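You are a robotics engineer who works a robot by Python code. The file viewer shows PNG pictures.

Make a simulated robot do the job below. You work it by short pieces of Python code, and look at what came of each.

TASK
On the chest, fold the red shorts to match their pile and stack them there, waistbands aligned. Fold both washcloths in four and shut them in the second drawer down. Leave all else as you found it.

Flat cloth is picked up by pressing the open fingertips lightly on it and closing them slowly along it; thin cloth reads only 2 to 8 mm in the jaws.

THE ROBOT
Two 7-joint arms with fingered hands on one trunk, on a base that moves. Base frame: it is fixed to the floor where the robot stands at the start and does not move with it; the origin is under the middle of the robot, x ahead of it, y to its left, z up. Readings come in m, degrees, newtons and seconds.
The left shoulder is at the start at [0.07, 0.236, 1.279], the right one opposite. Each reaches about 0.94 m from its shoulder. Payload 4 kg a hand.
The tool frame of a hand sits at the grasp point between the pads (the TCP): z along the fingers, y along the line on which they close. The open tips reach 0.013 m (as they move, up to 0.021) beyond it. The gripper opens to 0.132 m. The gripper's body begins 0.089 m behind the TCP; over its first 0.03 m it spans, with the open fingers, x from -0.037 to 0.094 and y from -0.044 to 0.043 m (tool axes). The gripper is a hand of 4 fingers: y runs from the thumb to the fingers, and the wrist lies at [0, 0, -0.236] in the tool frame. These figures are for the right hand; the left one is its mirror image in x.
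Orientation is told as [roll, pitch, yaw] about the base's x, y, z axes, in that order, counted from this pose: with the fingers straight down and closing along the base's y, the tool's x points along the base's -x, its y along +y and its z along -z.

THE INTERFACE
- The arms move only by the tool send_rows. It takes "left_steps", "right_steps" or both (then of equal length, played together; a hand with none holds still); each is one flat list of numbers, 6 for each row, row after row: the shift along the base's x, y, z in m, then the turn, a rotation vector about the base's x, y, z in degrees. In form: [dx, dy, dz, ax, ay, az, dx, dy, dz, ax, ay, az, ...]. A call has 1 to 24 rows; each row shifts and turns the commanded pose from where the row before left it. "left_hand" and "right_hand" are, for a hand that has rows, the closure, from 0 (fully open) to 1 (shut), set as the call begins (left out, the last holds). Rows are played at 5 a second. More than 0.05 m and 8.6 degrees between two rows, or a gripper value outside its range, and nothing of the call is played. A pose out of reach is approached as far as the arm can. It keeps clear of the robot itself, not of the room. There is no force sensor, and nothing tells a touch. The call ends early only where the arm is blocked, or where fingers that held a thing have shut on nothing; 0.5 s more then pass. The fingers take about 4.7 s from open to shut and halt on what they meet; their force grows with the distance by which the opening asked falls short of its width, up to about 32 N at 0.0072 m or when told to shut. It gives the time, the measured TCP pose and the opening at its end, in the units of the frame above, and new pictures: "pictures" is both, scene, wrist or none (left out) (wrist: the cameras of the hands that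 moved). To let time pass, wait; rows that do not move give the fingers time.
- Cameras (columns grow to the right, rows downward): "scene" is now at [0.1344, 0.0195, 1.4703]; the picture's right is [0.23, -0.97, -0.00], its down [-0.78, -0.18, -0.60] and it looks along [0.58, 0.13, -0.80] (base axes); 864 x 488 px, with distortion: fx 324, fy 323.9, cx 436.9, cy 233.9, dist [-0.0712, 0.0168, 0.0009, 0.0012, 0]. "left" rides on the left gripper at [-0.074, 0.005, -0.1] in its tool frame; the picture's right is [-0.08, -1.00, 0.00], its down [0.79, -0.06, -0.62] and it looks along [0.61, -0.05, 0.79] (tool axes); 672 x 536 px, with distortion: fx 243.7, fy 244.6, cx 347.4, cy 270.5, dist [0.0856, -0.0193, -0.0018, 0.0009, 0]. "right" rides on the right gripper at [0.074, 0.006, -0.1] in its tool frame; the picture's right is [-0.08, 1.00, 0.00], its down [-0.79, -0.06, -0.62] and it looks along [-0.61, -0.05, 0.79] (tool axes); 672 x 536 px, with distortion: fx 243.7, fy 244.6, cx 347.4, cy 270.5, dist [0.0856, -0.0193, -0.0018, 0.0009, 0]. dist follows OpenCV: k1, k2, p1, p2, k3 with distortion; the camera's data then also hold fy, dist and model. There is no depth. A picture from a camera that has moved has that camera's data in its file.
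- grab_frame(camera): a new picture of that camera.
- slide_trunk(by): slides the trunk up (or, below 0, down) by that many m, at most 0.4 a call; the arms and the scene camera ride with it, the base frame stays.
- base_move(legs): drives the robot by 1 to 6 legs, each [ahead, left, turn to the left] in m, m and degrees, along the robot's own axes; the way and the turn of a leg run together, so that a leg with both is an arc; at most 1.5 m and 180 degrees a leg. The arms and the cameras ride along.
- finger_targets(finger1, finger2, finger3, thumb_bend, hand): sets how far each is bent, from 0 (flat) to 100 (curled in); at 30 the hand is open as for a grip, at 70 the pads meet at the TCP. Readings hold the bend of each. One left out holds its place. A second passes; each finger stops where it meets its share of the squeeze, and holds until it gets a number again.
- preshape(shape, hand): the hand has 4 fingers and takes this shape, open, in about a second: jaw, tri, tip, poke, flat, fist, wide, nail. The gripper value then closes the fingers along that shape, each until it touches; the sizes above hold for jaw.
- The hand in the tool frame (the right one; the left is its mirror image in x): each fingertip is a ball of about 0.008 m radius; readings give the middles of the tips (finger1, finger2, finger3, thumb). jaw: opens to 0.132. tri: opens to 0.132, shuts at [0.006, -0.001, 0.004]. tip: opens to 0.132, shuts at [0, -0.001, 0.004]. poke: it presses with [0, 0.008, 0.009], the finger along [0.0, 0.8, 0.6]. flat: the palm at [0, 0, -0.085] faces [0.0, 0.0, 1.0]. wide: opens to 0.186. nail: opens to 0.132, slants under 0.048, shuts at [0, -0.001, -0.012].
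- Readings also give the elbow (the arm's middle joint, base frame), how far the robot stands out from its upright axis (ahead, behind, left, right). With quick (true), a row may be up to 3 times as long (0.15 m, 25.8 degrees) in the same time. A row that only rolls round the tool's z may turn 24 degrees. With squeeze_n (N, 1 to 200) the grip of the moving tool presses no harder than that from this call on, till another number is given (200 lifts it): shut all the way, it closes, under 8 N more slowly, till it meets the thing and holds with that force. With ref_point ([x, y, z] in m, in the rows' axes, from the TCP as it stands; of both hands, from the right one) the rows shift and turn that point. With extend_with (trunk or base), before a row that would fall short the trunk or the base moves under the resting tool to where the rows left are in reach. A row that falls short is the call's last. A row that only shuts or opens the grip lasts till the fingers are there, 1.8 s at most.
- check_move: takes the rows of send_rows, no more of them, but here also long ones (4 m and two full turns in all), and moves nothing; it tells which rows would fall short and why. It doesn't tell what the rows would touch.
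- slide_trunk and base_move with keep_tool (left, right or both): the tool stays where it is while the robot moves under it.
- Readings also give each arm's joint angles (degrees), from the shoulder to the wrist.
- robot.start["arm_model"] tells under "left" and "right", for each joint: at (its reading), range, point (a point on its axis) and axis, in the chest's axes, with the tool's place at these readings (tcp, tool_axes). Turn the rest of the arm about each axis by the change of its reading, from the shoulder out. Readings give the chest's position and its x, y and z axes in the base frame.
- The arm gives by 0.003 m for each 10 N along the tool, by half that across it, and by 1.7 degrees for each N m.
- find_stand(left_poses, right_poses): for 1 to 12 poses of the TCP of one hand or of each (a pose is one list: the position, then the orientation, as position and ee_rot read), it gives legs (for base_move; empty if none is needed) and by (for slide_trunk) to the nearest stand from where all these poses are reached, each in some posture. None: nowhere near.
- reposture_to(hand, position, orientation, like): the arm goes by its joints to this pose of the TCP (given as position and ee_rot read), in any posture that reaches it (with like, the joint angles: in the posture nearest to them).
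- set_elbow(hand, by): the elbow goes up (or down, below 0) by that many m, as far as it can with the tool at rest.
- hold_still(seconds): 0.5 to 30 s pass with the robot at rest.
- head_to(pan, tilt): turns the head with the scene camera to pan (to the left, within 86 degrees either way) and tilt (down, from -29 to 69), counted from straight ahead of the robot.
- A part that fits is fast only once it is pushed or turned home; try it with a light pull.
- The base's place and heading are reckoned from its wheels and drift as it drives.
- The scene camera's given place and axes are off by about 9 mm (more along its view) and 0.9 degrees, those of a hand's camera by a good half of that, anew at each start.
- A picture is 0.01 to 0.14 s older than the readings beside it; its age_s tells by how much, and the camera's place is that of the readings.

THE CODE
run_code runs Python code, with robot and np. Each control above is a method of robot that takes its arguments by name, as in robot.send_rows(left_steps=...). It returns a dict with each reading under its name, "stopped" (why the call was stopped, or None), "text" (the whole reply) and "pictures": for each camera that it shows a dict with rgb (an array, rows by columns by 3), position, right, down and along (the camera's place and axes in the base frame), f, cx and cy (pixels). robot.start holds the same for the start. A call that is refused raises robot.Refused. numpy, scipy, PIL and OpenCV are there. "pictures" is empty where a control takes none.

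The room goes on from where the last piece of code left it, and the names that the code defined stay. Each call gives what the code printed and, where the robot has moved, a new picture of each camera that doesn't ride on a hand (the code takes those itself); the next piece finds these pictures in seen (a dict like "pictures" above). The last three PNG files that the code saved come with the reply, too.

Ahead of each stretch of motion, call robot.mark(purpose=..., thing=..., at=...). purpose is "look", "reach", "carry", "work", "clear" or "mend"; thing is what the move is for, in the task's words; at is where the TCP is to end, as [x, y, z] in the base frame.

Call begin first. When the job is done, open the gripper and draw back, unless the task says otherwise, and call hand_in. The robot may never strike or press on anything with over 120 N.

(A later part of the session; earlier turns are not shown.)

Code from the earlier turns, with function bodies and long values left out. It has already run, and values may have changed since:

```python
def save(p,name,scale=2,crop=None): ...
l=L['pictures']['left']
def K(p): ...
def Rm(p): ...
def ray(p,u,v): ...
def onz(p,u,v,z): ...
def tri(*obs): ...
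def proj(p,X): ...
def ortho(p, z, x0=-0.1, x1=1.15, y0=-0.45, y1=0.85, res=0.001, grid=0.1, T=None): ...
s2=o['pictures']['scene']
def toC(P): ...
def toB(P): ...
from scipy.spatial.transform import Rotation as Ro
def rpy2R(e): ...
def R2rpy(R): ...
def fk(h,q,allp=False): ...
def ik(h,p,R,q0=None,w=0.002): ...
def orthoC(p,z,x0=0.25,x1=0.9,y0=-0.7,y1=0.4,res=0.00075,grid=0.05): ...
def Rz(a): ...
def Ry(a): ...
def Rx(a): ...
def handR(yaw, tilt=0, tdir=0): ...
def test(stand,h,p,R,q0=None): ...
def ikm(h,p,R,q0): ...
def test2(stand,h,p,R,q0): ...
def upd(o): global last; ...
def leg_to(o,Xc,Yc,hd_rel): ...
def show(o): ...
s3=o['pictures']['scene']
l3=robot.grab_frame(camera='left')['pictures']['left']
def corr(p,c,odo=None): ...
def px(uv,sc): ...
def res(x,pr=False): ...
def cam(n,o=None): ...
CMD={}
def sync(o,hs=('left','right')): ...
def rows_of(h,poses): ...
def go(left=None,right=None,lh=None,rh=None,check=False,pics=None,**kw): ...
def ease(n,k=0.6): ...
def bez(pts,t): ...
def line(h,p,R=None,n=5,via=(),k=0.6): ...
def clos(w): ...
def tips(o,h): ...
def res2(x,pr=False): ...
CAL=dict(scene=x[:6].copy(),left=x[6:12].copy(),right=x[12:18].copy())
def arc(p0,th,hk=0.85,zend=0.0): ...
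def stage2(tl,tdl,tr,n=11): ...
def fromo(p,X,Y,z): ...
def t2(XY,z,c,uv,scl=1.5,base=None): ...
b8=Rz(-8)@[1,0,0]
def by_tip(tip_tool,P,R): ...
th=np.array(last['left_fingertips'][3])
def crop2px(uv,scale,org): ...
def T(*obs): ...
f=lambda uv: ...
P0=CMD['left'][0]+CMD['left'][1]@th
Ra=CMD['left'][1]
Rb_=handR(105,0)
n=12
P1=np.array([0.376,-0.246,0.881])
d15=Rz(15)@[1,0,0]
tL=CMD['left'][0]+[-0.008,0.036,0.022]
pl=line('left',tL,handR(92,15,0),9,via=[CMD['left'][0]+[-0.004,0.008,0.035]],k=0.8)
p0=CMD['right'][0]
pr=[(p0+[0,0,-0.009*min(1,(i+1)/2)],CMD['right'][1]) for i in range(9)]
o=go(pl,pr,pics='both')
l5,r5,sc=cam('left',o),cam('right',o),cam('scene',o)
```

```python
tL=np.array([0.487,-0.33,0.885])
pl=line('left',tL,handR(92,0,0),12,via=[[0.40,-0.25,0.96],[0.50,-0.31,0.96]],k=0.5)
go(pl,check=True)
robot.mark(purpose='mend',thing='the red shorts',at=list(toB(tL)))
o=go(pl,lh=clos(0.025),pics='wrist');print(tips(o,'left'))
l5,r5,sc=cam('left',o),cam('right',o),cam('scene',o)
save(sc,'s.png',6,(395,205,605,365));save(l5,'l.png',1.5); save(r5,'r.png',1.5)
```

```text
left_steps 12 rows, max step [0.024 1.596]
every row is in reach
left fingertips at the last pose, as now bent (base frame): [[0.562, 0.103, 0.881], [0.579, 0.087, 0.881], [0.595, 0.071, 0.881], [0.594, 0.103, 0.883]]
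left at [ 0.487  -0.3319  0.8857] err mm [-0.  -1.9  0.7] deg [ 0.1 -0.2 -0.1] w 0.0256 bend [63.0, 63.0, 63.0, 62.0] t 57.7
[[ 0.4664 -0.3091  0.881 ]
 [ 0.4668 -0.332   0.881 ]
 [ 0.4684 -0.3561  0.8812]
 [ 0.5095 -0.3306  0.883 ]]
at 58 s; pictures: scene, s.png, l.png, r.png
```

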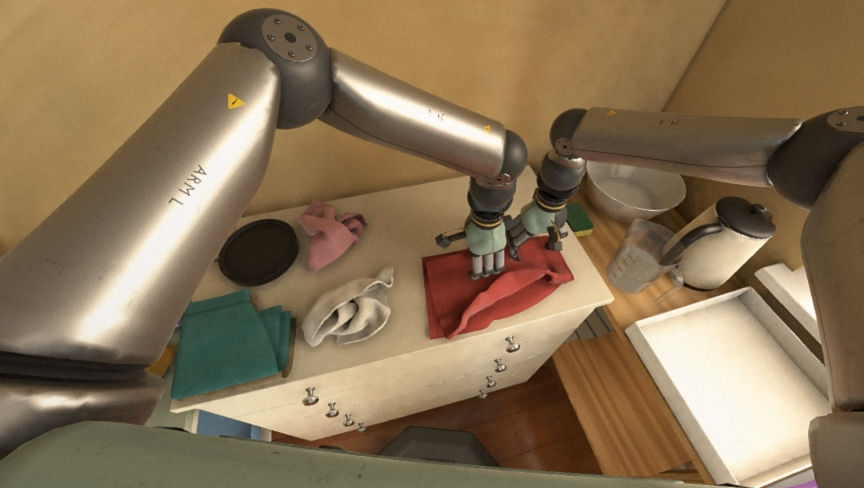

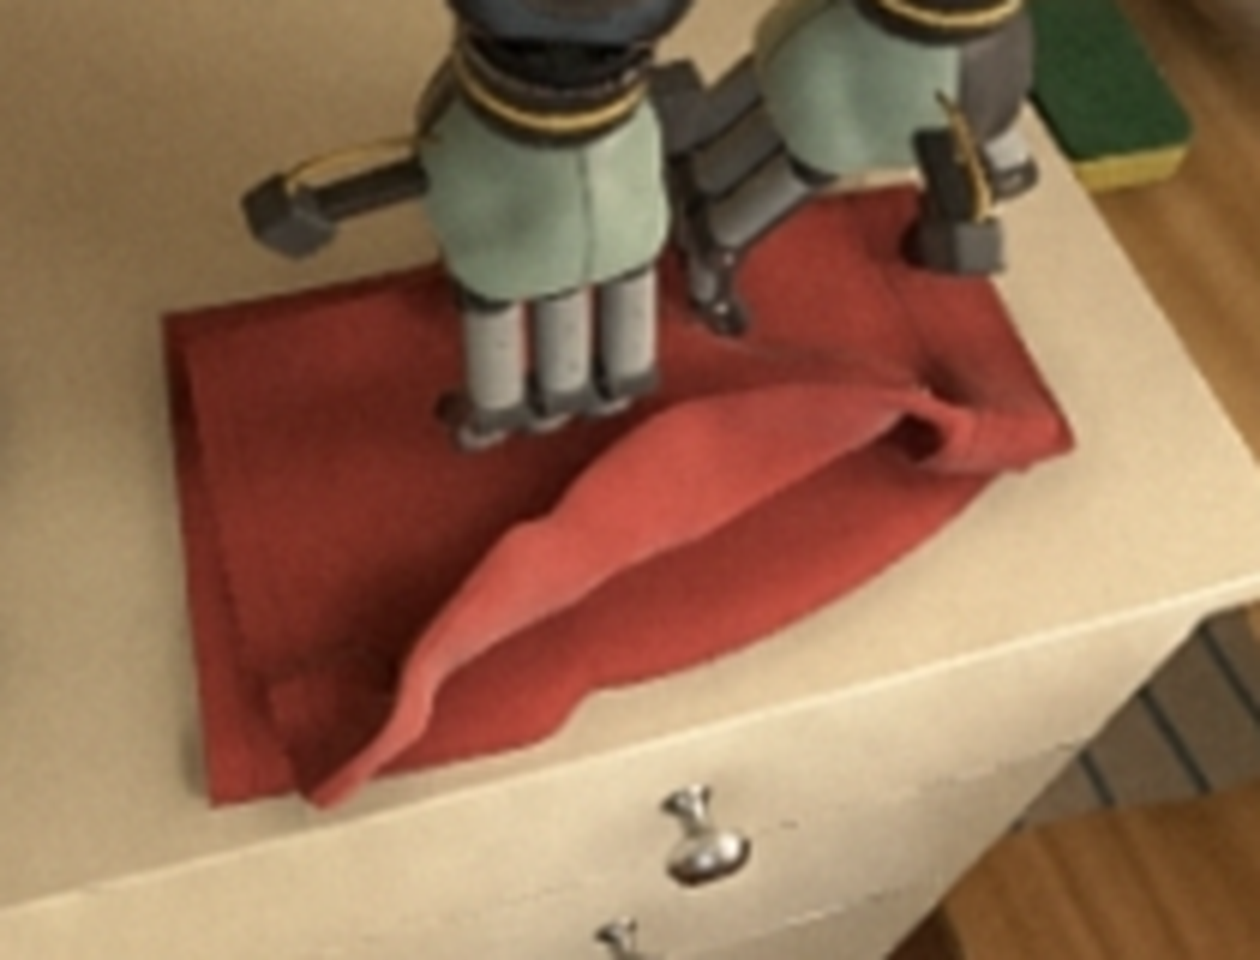

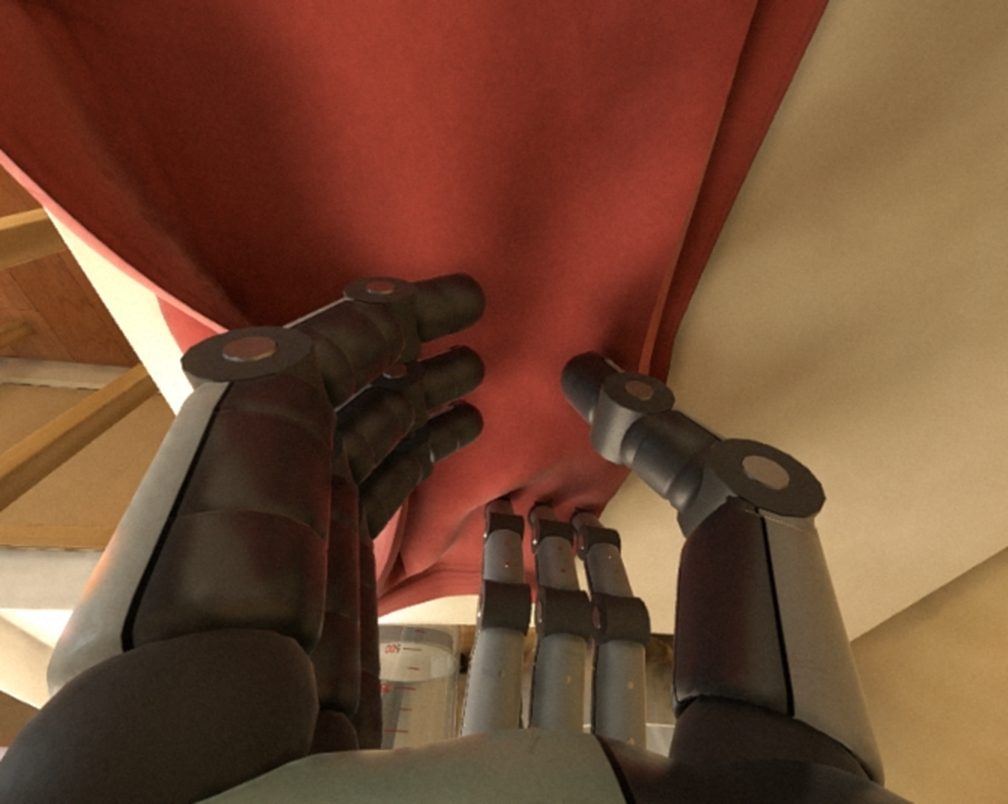

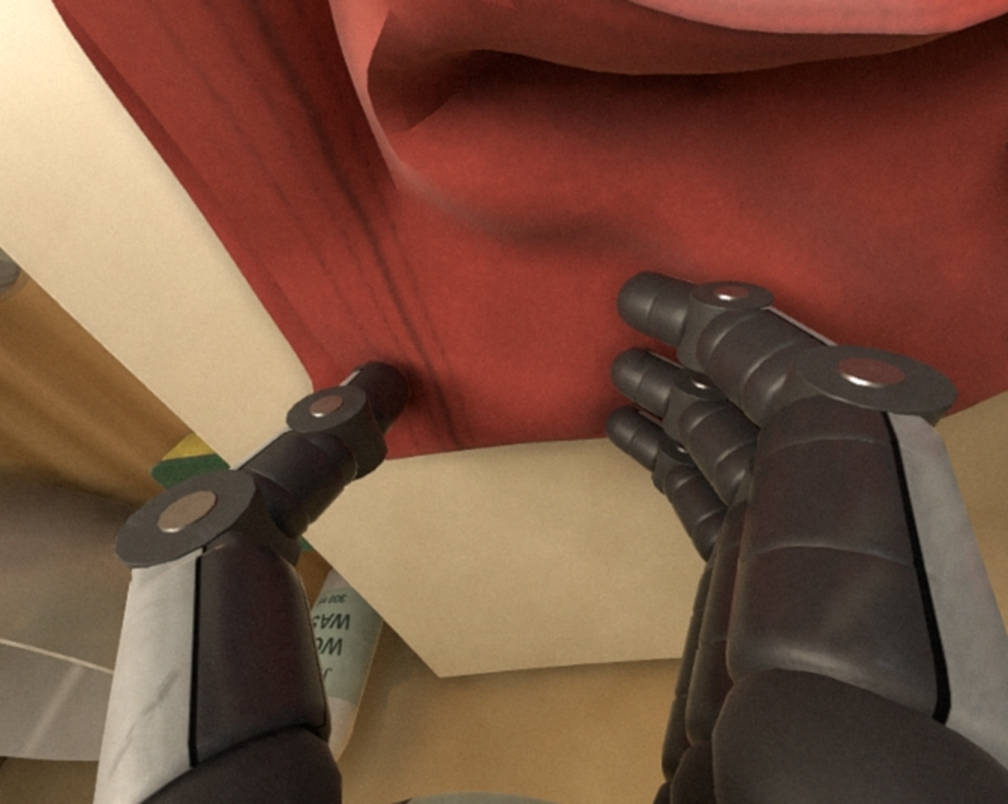

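```python
tL=np.array([0.388,-0.372,0.880])
pl=line('left',tL,handR(97,0,0),11,via=[[0.43,-0.345,0.882]],k=0.6)
go(pl,check=True)
robot.mark(purpose='mend',thing='the red shorts',at=list(toB(tL)))
o=go(pl,pics='wrist');print(tips(o,'left'))
l5,r5,sc=cam('left',o),cam('right',o),cam('scene',o)
save(sc,'s.png',6,(395,205,605,365));save(l5,'l.png',1.5); save(r5,'r.png',1.5)
```

```text
left_steps 11 rows, max step [0.013 0.609]
every row is in reach
left fingertips at the last pose, as now bent (base frame): [[0.507, -0.009, 0.876], [0.525, -0.024, 0.876], [0.543, -0.039, 0.876], [0.552, 0.008, 0.878]]
left at [ 0.3869 -0.3738  0.881 ] err mm [-1.1 -1.8  1. ] deg [ 0.  -0.2 -0.2] w 0.0256 bend [63.0, 63.0, 63.0, 62.0] t 60.3
[[ 0.3645 -0.3529  0.8762]
 [ 0.3668 -0.3757  0.8763]
 [ 0.3705 -0.3995  0.8765]
 [ 0.4092 -0.3706  0.8783]]
at 60 s; pictures: scene, s.png, l.png, r.png
```

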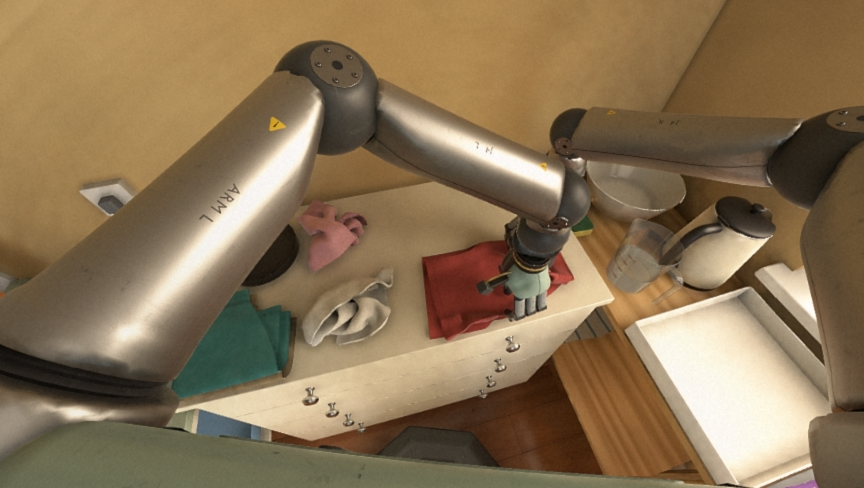

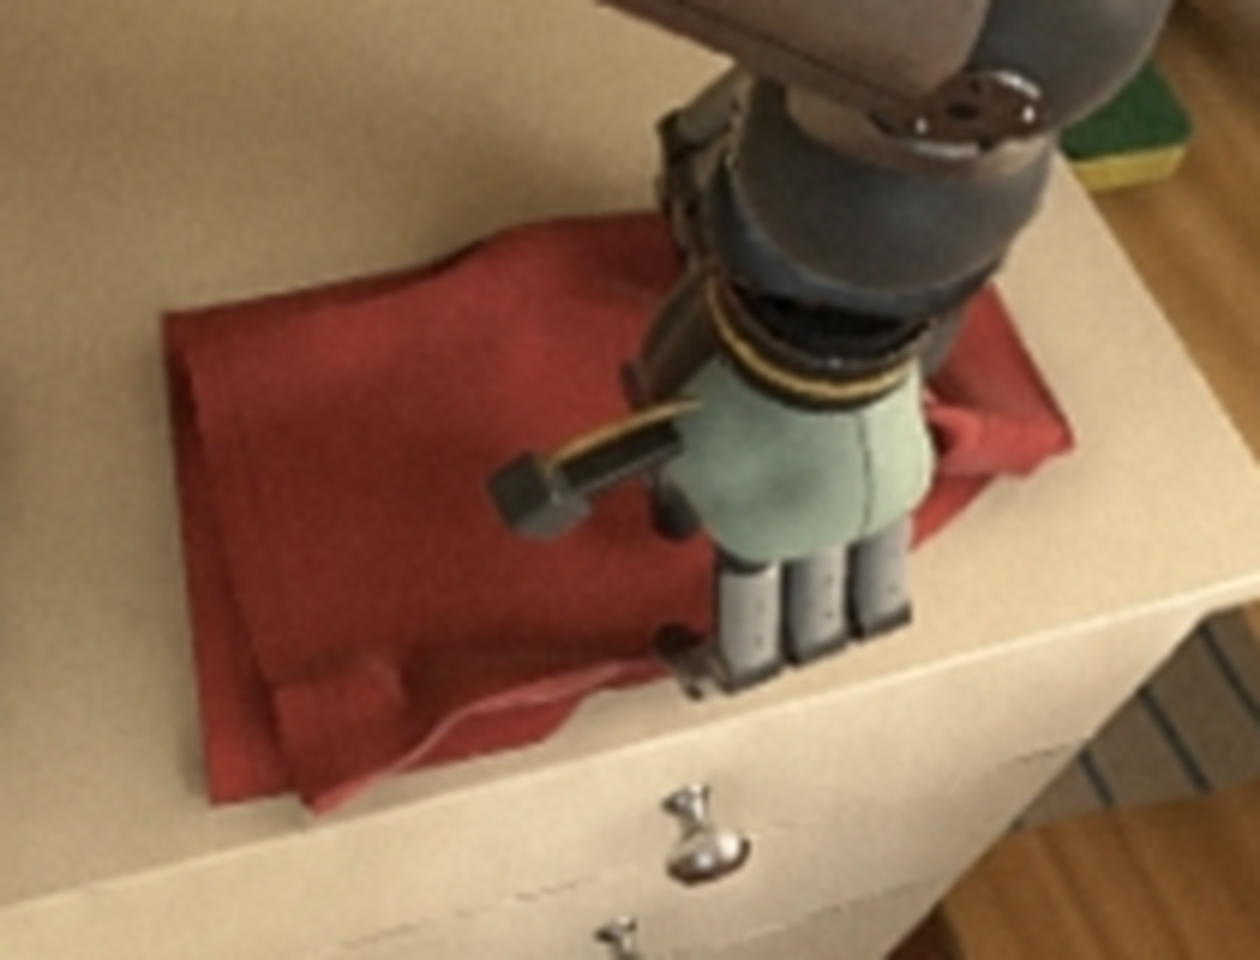

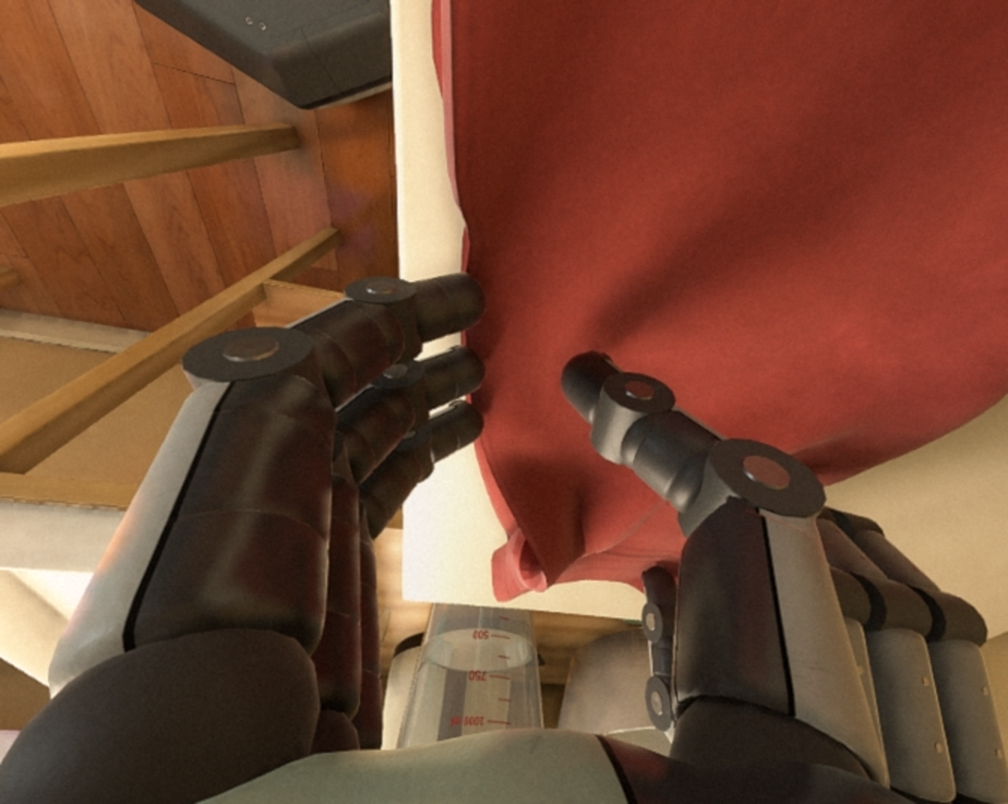

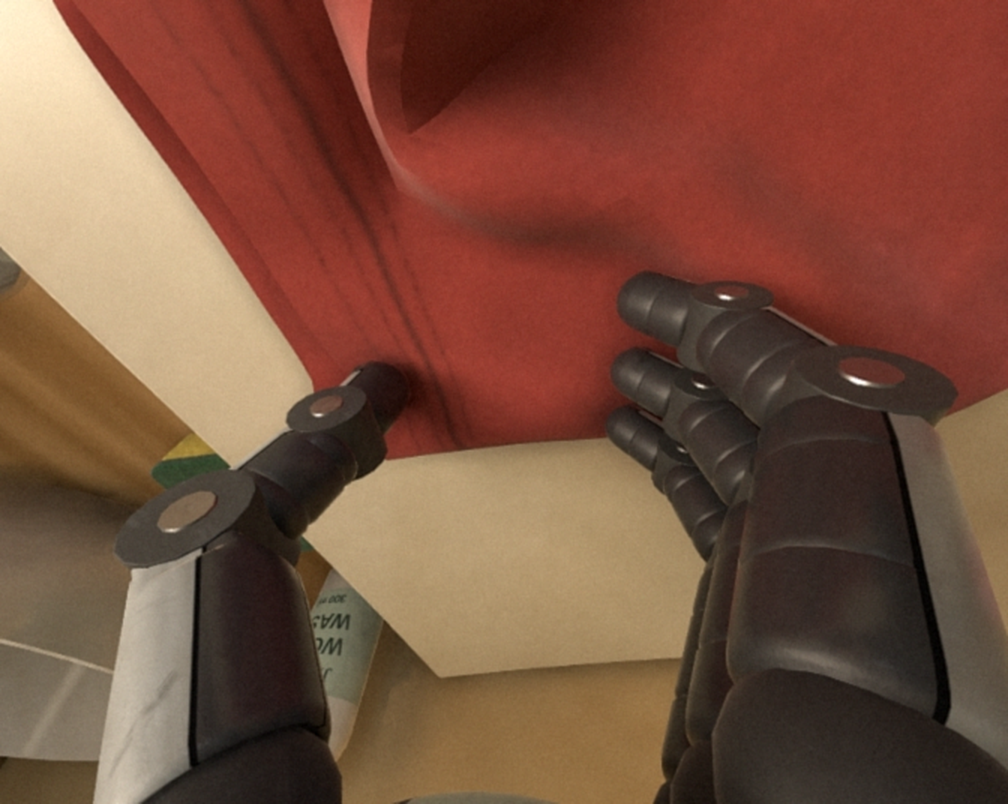

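```python
tL=np.array([0.380,-0.235,0.876])
pl=line('left',tL,handR(92,0,0),12,via=[[0.388,-0.35,0.874]],k=0.6)
robot.mark(purpose='mend',thing='the red shorts',at=list(toB(tL)))
o=go(pl,pics='wrist');print(tips(o,'left'))
l5,r5,sc=cam('left',o),cam('right',o),cam('scene',o)
save(sc,'s.png',6,(395,205,605,365));save(l5,'l.png',1.5); save(r5,'r.png',1.5)
```

```text
left at [ 0.3791 -0.2357  0.8774] err mm [-0.9 -0.7  1.4] deg [-0.2 -0.  -0. ] w 0.0256 bend [63.0, 63.0, 63.0, 62.0] t 63.1
[[ 0.3585 -0.213   0.8726]
 [ 0.3589 -0.2359  0.8728]
 [ 0.3606 -0.26    0.8731]
 [ 0.4016 -0.2344  0.8746]]
at 63 s; pictures: scene, s.png, l.png, r.png
```

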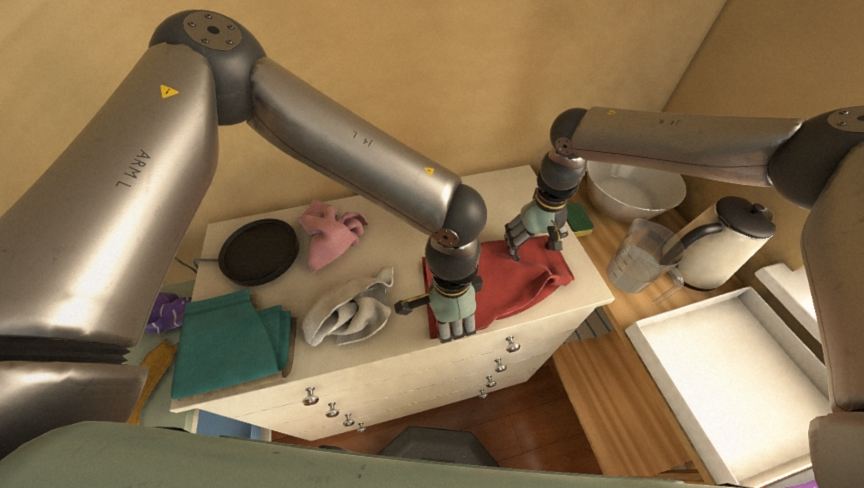

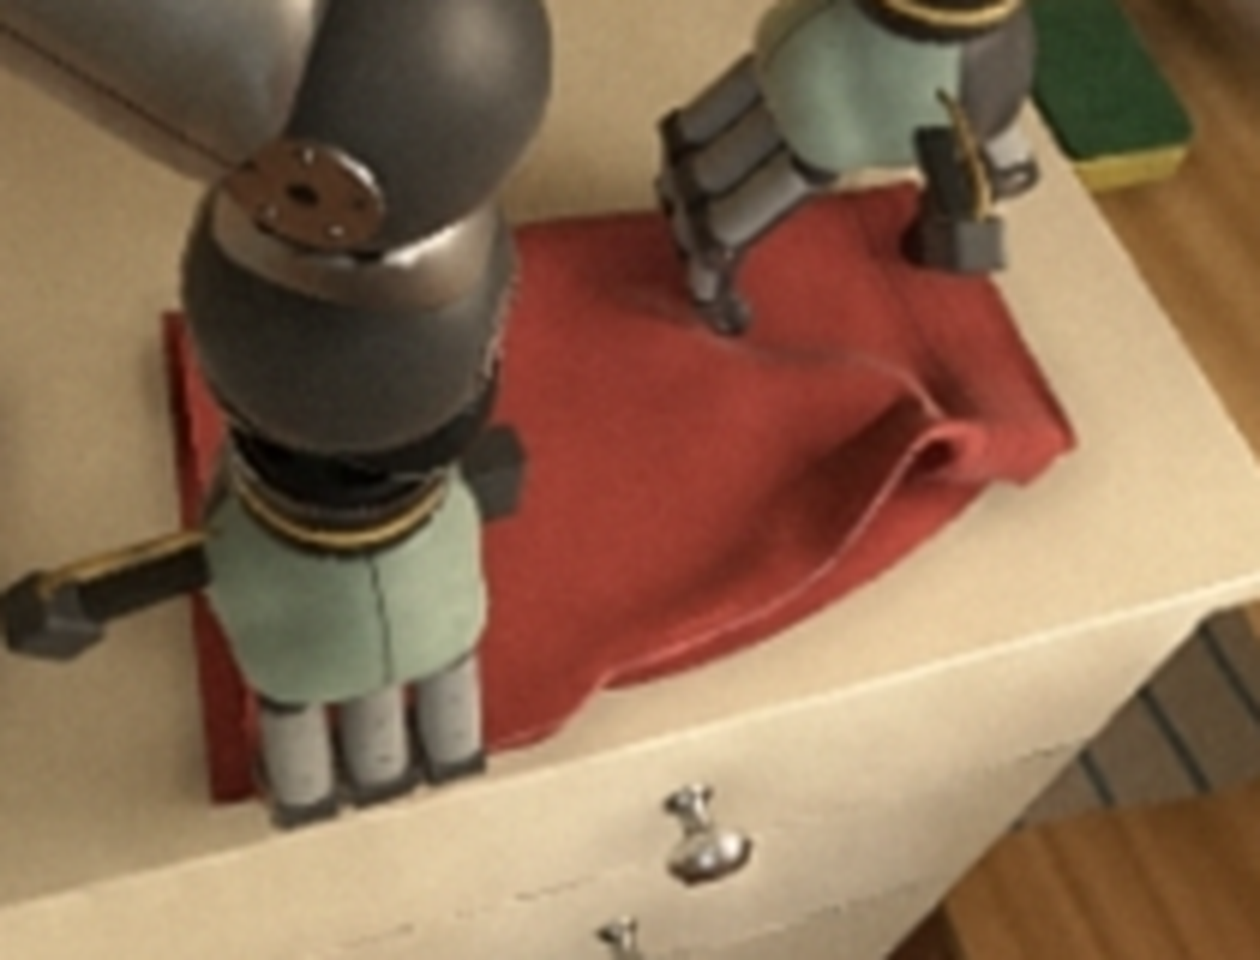

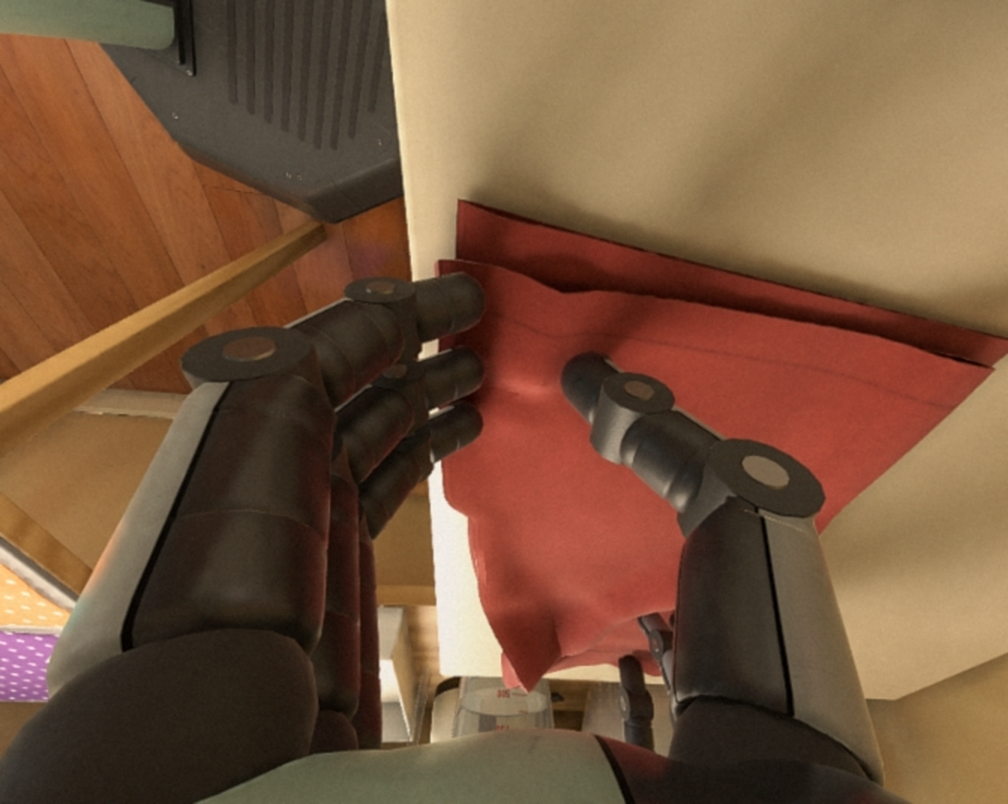

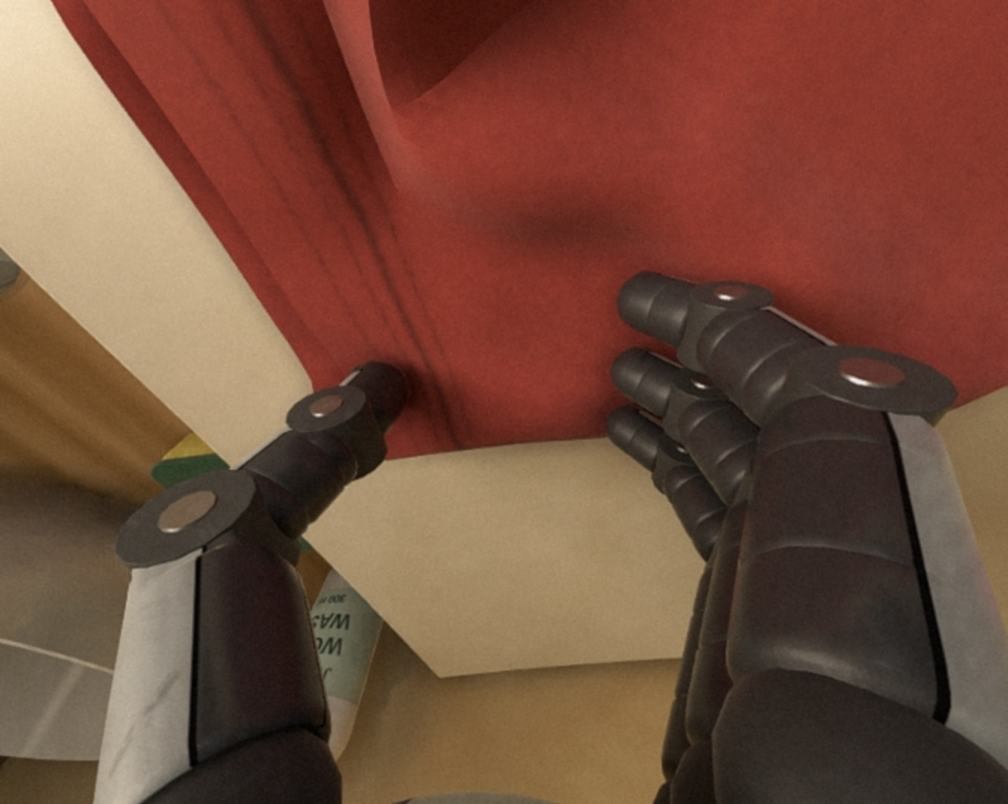

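```python
s3c=corr(s3,CAL['scene'])
orthoC(s3c,0.879,x0=0.3,x1=0.62,y0=0.0,y1=0.35,res=0.0004).save('a.png')
orthoC(sc,0.866,x0=0.3,x1=0.7,y0=-0.65,y1=-0.15,res=0.0005).save('b.png')
for z in(0.65,0.7,0.75): print('side table corner',z,toC(onz(s3c,385/2,860/2,z)),toC(onz(corr(s2,CAL['scene']),268/2,600/2,z)))
print(T((corr(l,CAL['left']),px((442,532),1.5)),(corr(l3,CAL['left']),px((372,487),1.5))))
for st in[(0.0,-0.10,25,1.278),(-0.03,-0.03,15,1.278),(-0.06,0.03,10,1.278),(-0.1,0.1,0,1.278)]:
    print(st)
    for nm,X,z,t in(('hang',0.52,1.07,25),('end',0.365,0.897,40)):
        print(' ',nm,'L',test2(st,'left',[X,0.255,z],handR(90,t,0),[100,40,-120,110,-50,0,0]))
        print(' ',nm,'R',test2(st,'right',[X,0.125,z],handR(90,t,0),[100,10,-120,110,-60,0,0]))
```

```text
side table corner 0.65 [0.346  0.3738 0.65  ] [0.2341 0.9918 0.65  ]
side table corner 0.7 [0.3335 0.3422 0.7   ] [0.2272 0.9315 0.7   ]
side table corner 0.75 [0.321  0.3107 0.75  ] [0.2202 0.8711 0.75  ]
(array([0.2179, 0.3002, 0.776 ]), [0.0018, 0.0018])
(0.0, -0.1, 25, 1.278)
  hang L q[ 114.   32. -110.  102.  -61.    1.  -44.] e0.0000 a0.0 elbow[0.15 0.41 1.39]
  hang R q[ 127.   -2. -122.   98.  -67.   11.   29.] e0.0000 a0.0 elbow[ 0.4  -0.13  1.47]
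  end L q[ 37.  63. -61. 132. -42. -46. -83.] e0.0000 a0.0 elbow[-0.05  0.46  1.14]
  end R q[ 102.  -22. -122.  105.  -83.  -17.   63.] e0.0114 a4.7 elbow[ 0.37 -0.02  1.33]
(-0.03, -0.03, 15, 1.278)
  hang L q[ 117.   35. -113.  107.  -63.   -2.  -32.] e0.0000 a0.0 elbow[0.19 0.45 1.41]
  hang R q[ 125.   -1. -120.   97.  -65.    8.   20.] e0.0000 a0.0 elbow[ 0.37 -0.14  1.47]
  end L q[ 40.  62. -68. 137. -46. -58. -68.] e0.0000 a0.0 elbow[0.02 0.53 1.14]
  end R q[ 102.  -22. -122.  110.  -83.  -24.   59.] e0.0063 a2.6 elbow[ 0.35 -0.01  1.33]
(-0.06, 0.03, 10, 1.278)
  hang L q[ 118.   30. -114.  106.  -63.   -2.  -25.] e0.0000 a0.0 elbow[0.22 0.47 1.42]
  hang R q[ 124.    3. -119.   97.  -65.    6.   11.] e0.0000 a0.0 elbow[ 0.34 -0.13  1.46]
  end L q[ 68.  51. -96. 135. -60. -63. -33.] e0.0000 a0.0 elbow[0.14 0.56 1.19]
  end R q[ 105.  -22. -127.  114.  -79.  -27.   59.] e0.0000 a0.0 elbow[0.32 0.01 1.34]
(-0.1, 0.1, 0, 1.278)
  hang L q[ 120.   31. -117.  104.  -65.   -2.  -18.] e0.0000 a0.0 elbow[0.24 0.49 1.42]
  hang R q[ 119.    2. -116.   88.  -64.    5.   -4.] e0.0000 a0.0 elbow[ 0.28 -0.12  1.44]
  end L q[  96.   28. -127.  133.  -70.  -58.   15.] e0.0000 a0.0 elbow[0.28 0.48 1.29]
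  end R q[ 103.  -13. -127.  115.  -74.  -36.   41.] e0.0000 a0.0 elbow[ 0.29 -0.03  1.33]
at 63 s; pictures: a.png, b.png
```

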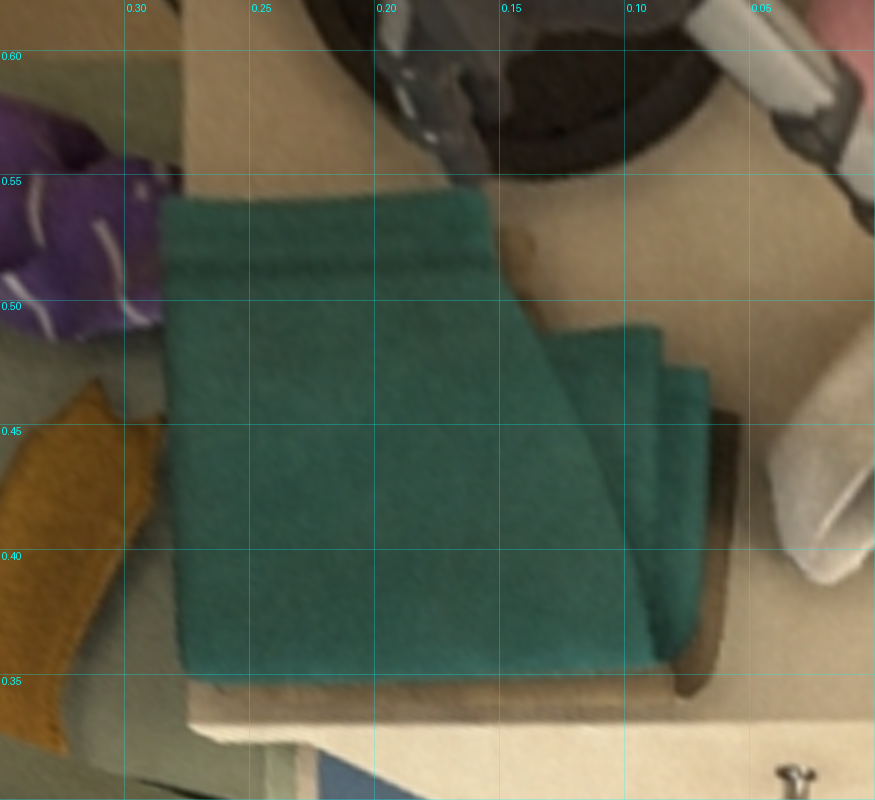

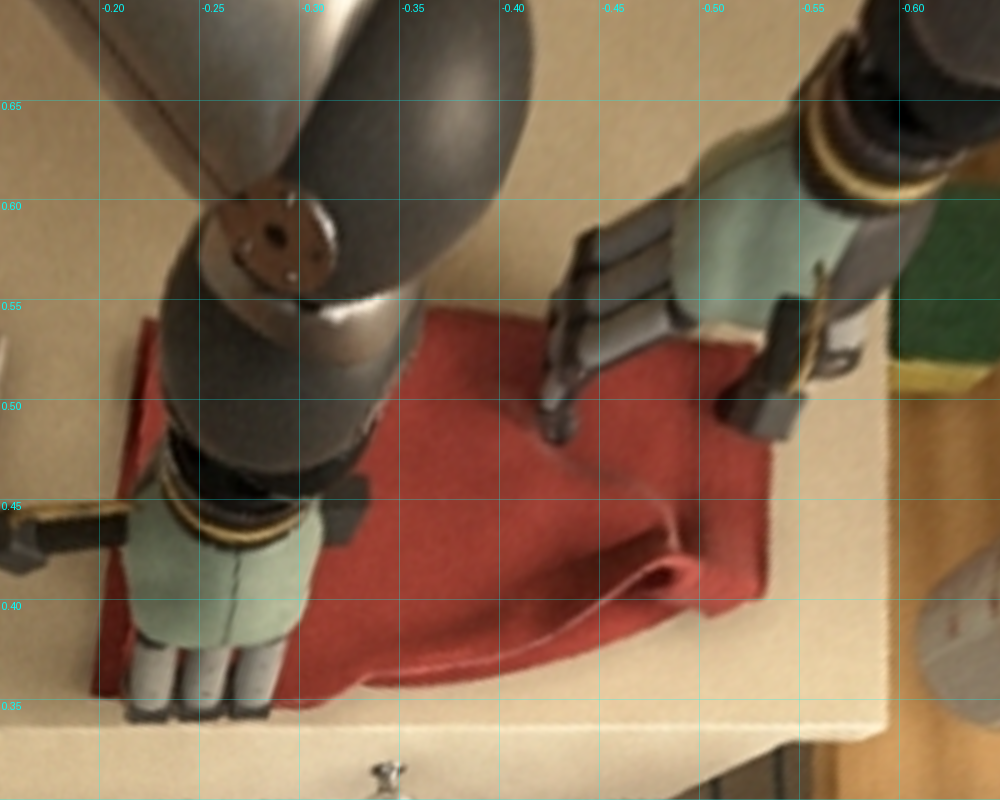

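```python
P1=np.array([0.513,-0.358,0.0]);P2=np.array([0.386,-0.345,0.0])
RLp=handR(-6,8,180-6);RRp=handR(-6,8,-6)
hL=P1+[0,0,0.91];hR=P2+[0,0,0.91]
n=18
pl=[(bez([CMD['left'][0],[0.38,-0.22,0.97],[0.55,-0.22,0.97],[0.52,-0.36,0.95],hL],t),Rz(-6)@Ry(8*u)@Rz(6)@handR(92-98*u,0)) for t,u in zip(ease(n),ease(n,0.3))]
pr=[(bez([CMD['right'][0],[0.50,-0.49,0.97],[0.36,-0.50,0.97],[0.38,-0.35,0.95],hR],t),handR(-8+2*u,8*u,-6)) for t,u in zip(ease(n),ease(n,0.3))]
print(np.allclose(pl[-1][1],RLp),[round(float(np.linalg.norm((a[0]-b[0])[:2])),3) for a,b in zip(pl,pr)])
go(pl,pr,check=True)
```

```text
True [0.271, 0.272, 0.27, 0.265, 0.257, 0.245, 0.232, 0.216, 0.199, 0.182, 0.167, 0.153, 0.144, 0.137, 0.133, 0.131, 0.129, 0.128]
left_steps 18 rows, max step [0.022 6.385]
right_steps 18 rows, max step [0.02  0.535]
every row is in reach
left fingertips at the last pose, as now bent (base frame): [[0.625, 0.116, 0.903], [0.607, 0.102, 0.906], [0.589, 0.089, 0.91], [0.633, 0.069, 0.908]]
right fingertips at the last pose, as now bent (base frame): [[0.475, 0.028, 0.903], [0.493, 0.042, 0.906], [0.511, 0.056, 0.909], [0.542, -0.024, 0.907]]
at 63 s; pictures: scene
```

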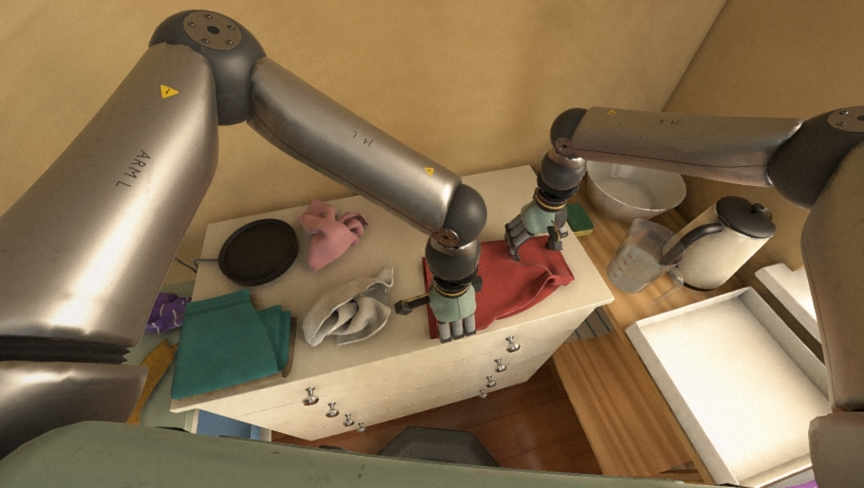

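```python
robot.mark(purpose='reach',thing='the red shorts',at=list(toB(P2+[0,0,0.87])))
o=go(pl[:5],pr[:5])
o=upd(robot.preshape(shape='tip',hand='left'));o=upd(robot.preshape(shape='tip',hand='right'))
o=go(pl[5:],pr[5:],lh=clos(0.06),rh=clos(0.06),pics='both');show(o);print(tips(o,'left'),tips(o,'right'))
l5,r5,sc=cam('left',o),cam('right',o),cam('scene',o)
save(sc,'s.png',6,(395,185,605,345));save(l5,'l.png',1.5); save(r5,'r.png',1.5)
```

```text
left at [ 0.414  -0.2317  0.9354] err mm [-0.5 -1.2  1.3] deg [ 0.1  0.2 -0.2] w 0.0256 bend [63.0, 63.0, 63.0, 62.0] t 64.7
right at [ 0.4714 -0.4811  0.9326] err mm [-1.2 -0.4  0.7] deg [ 0.1  0.1 -0.1] w 0.0647 bend [51.0, 50.0, 51.0, 50.0] t 64.7
left at [ 0.5129 -0.3594  0.9111] err mm [-0.1 -1.4  1.1] deg [-0.1  0.   0. ] w 0.0601 bend [1.0, 52.0, 1.0, 51.0] t 70.1
right at [ 0.3844 -0.3452  0.9107] err mm [-1.6 -0.2  0.7] deg [ 0.   0.2 -0.1] w 0.059 bend [2.0, 52.0, 2.0, 52.0] t 70.1
left C [ 0.5129 -0.3594  0.9111] rpyC [-0.1  8.  -6. ] w 0.0601 bend [1.0, 52.0, 1.0, 51.0] q [102.1, -10.5, -126.7, 63.2, -58.6, 35.2, -88.8]
right C [ 0.3844 -0.3452  0.9107] rpyC [ 0.  -7.8 -6.1] w 0.059 bend [2.0, 52.0, 2.0, 52.0] q [99.3, 27.7, -112.1, 123.6, -69.4, -10.7, 80.2]
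t 70.1 base C [ 0.0126 -0.1043] -19.7 chest z 1.2787
[[ 0.5481 -0.2596  0.9211]
 [ 0.5159 -0.3217  0.9068]
 [ 0.5018 -0.2544  0.9258]
 [ 0.508  -0.3991  0.9081]] [[ 0.3714 -0.2422  0.9188]
 [ 0.3888 -0.3077  0.9042]
 [ 0.4166 -0.2471  0.9252]
 [ 0.3813 -0.385   0.9064]]
at 70 s; pictures: scene, s.png, l.png, r.png
```

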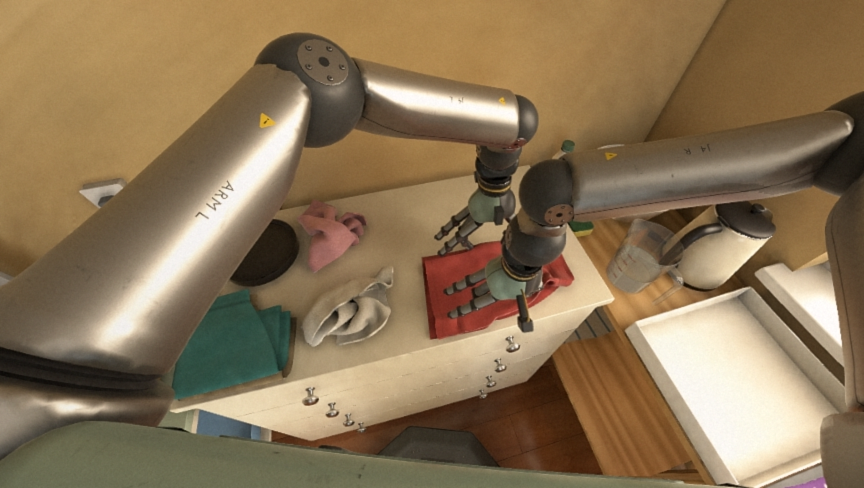

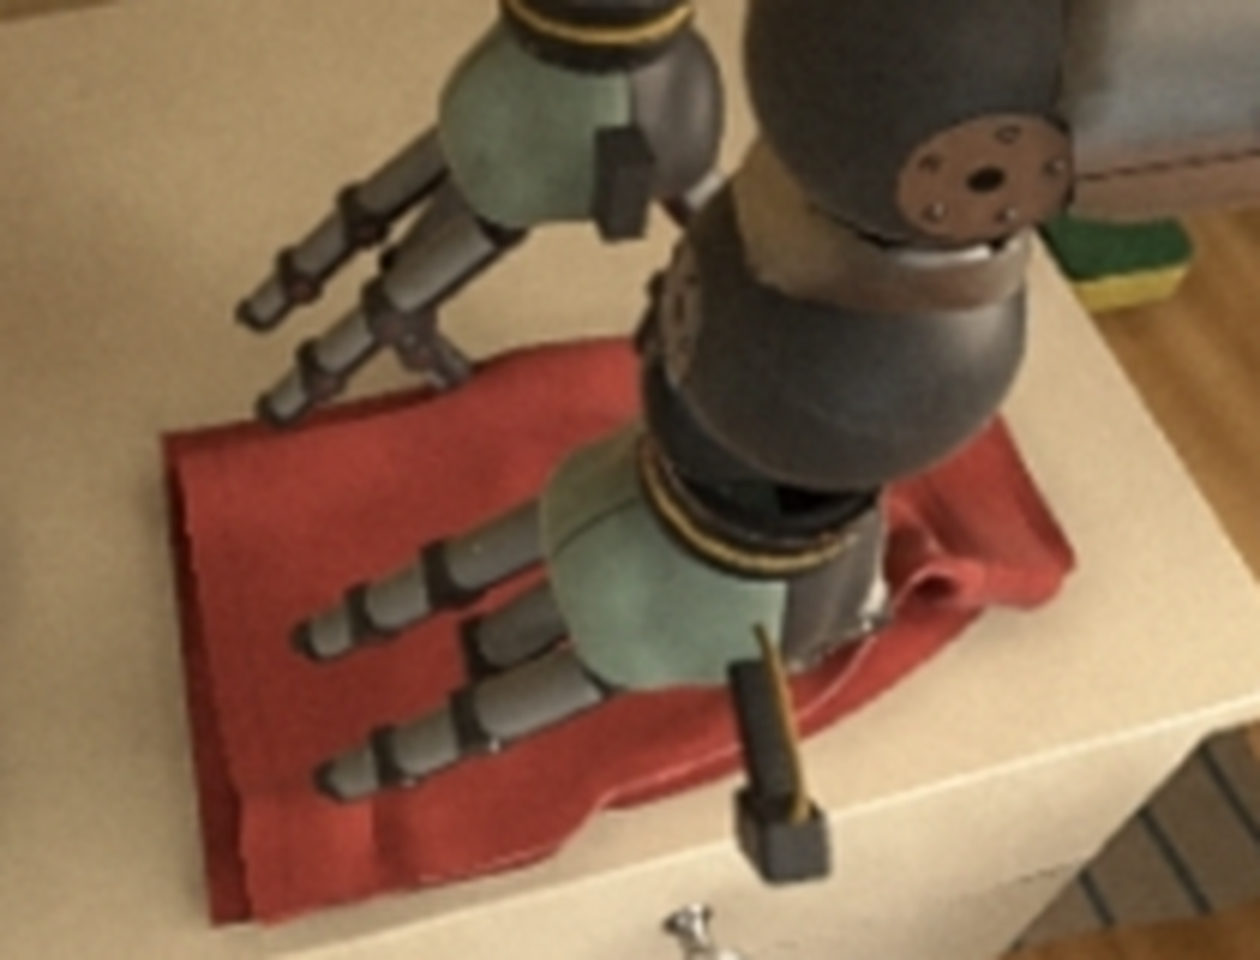

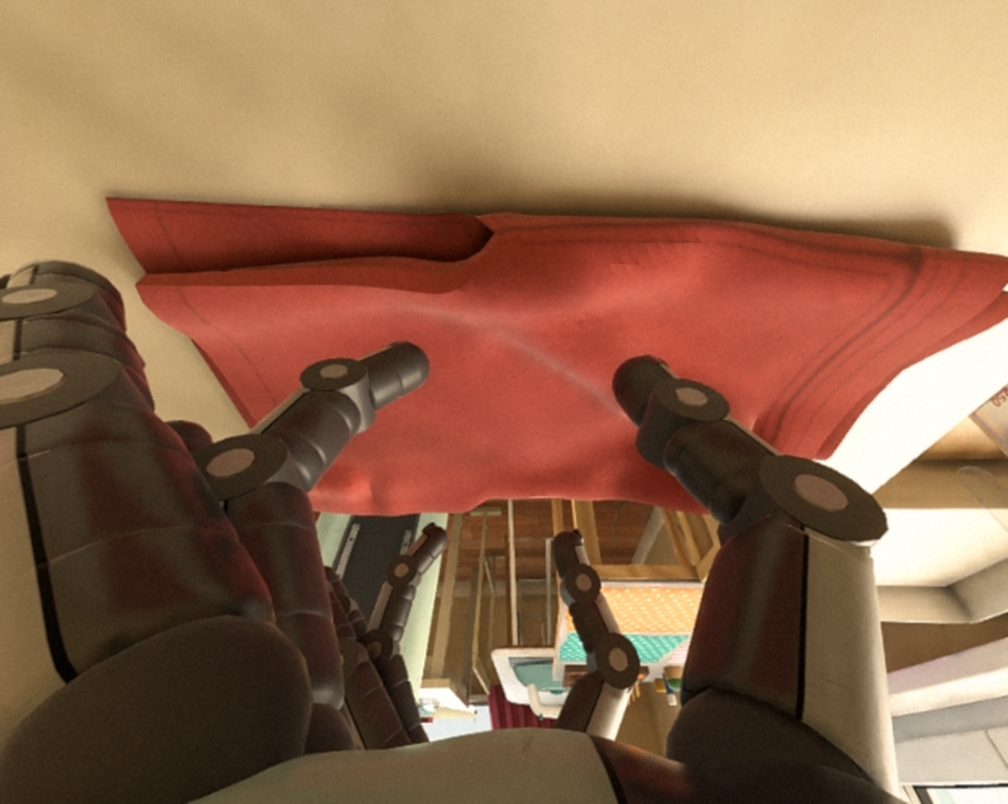

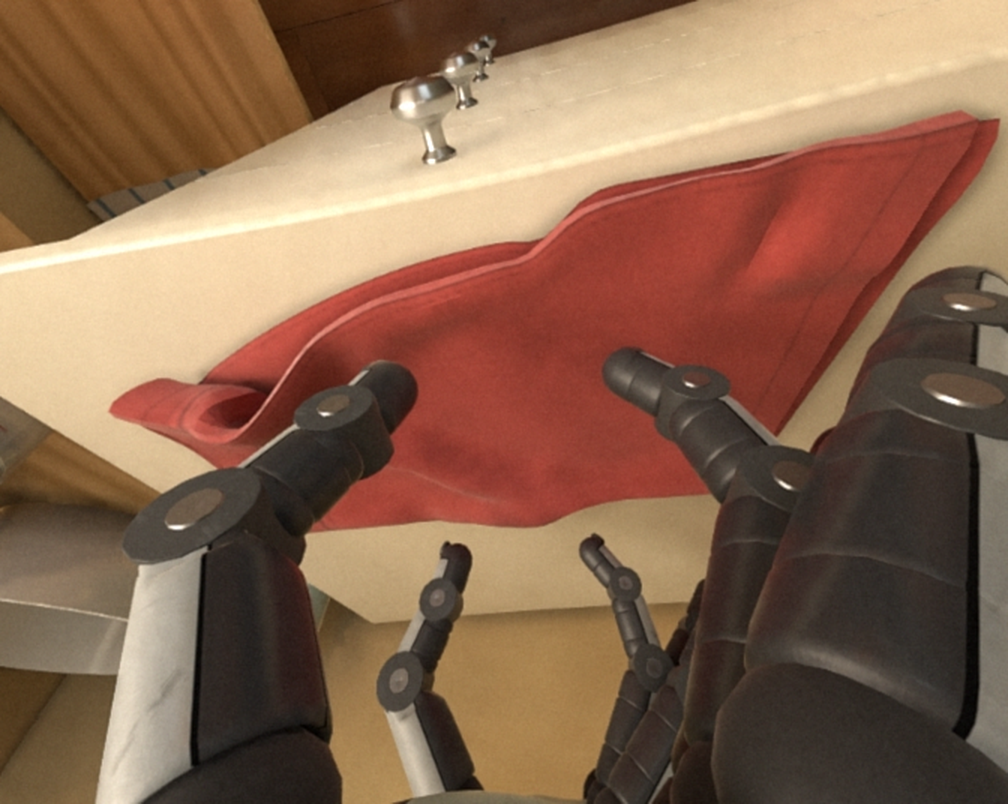

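```python
for uv in[(140,280),(300,268),(460,264),(495,230),(107,197),(480,215),(700,217)]: print(uv,toC(onz(l5,*px(uv,1.5),0.872)),toC(onz(l5,*px(uv,1.5),0.862)))
gL=np.array([0.506,-0.359,0.868]);gR=np.array([0.385,-0.346,0.867])
o=go(line('left',gL,None,5,k=1),line('right',gR,None,5,k=1),pics='wrist');print(tips(o,'left'),tips(o,'right'))
l5,r5=cam('left',o),cam('right',o);save(l5,'l.png',1.5); save(r5,'r.png',1.5)
```

```text
(140, 280) [ 0.5284 -0.2182  0.872 ] [ 0.5233 -0.2074  0.862 ]
(300, 268) [ 0.5334 -0.2773  0.872 ] [ 0.5287 -0.271   0.862 ]
(460, 264) [ 0.5347 -0.3354  0.872 ] [ 0.5301 -0.3335  0.862 ]
(495, 230) [ 0.546  -0.3491  0.872 ] [ 0.5423 -0.3483  0.862 ]
(107, 197) [ 0.5553 -0.2292  0.872 ] [ 0.5523 -0.2191  0.862 ]
(480, 215) [ 0.5507 -0.3446  0.872 ] [ 0.5473 -0.3433  0.862 ]
(700, 217) [ 0.5475 -0.4165  0.872 ] [ 0.5439 -0.4208  0.862 ]
left at [ 0.5055 -0.3603  0.8706] err mm [-0.5 -1.3  2.6] deg [-0.  -0.1  0. ] w 0.0601 bend [1.0, 52.0, 1.0, 51.0] t 71.6
right at [ 0.3838 -0.3464  0.87  ] err mm [-1.2 -0.4  3. ] deg [ 0.2  0.1 -0.1] w 0.0592 bend [2.0, 52.0, 2.0, 52.0] t 71.6
[[ 0.5407 -0.2606  0.8808]
 [ 0.5085 -0.3226  0.8664]
 [ 0.4944 -0.2553  0.8855]
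 [ 0.5006 -0.4     0.8676]] [[ 0.3707 -0.2434  0.8784]
 [ 0.3879 -0.31    0.8647]
 [ 0.4159 -0.2483  0.8848]
 [ 0.3807 -0.3862  0.8656]]
at 72 s; pictures: scene, l.png, r.png
```

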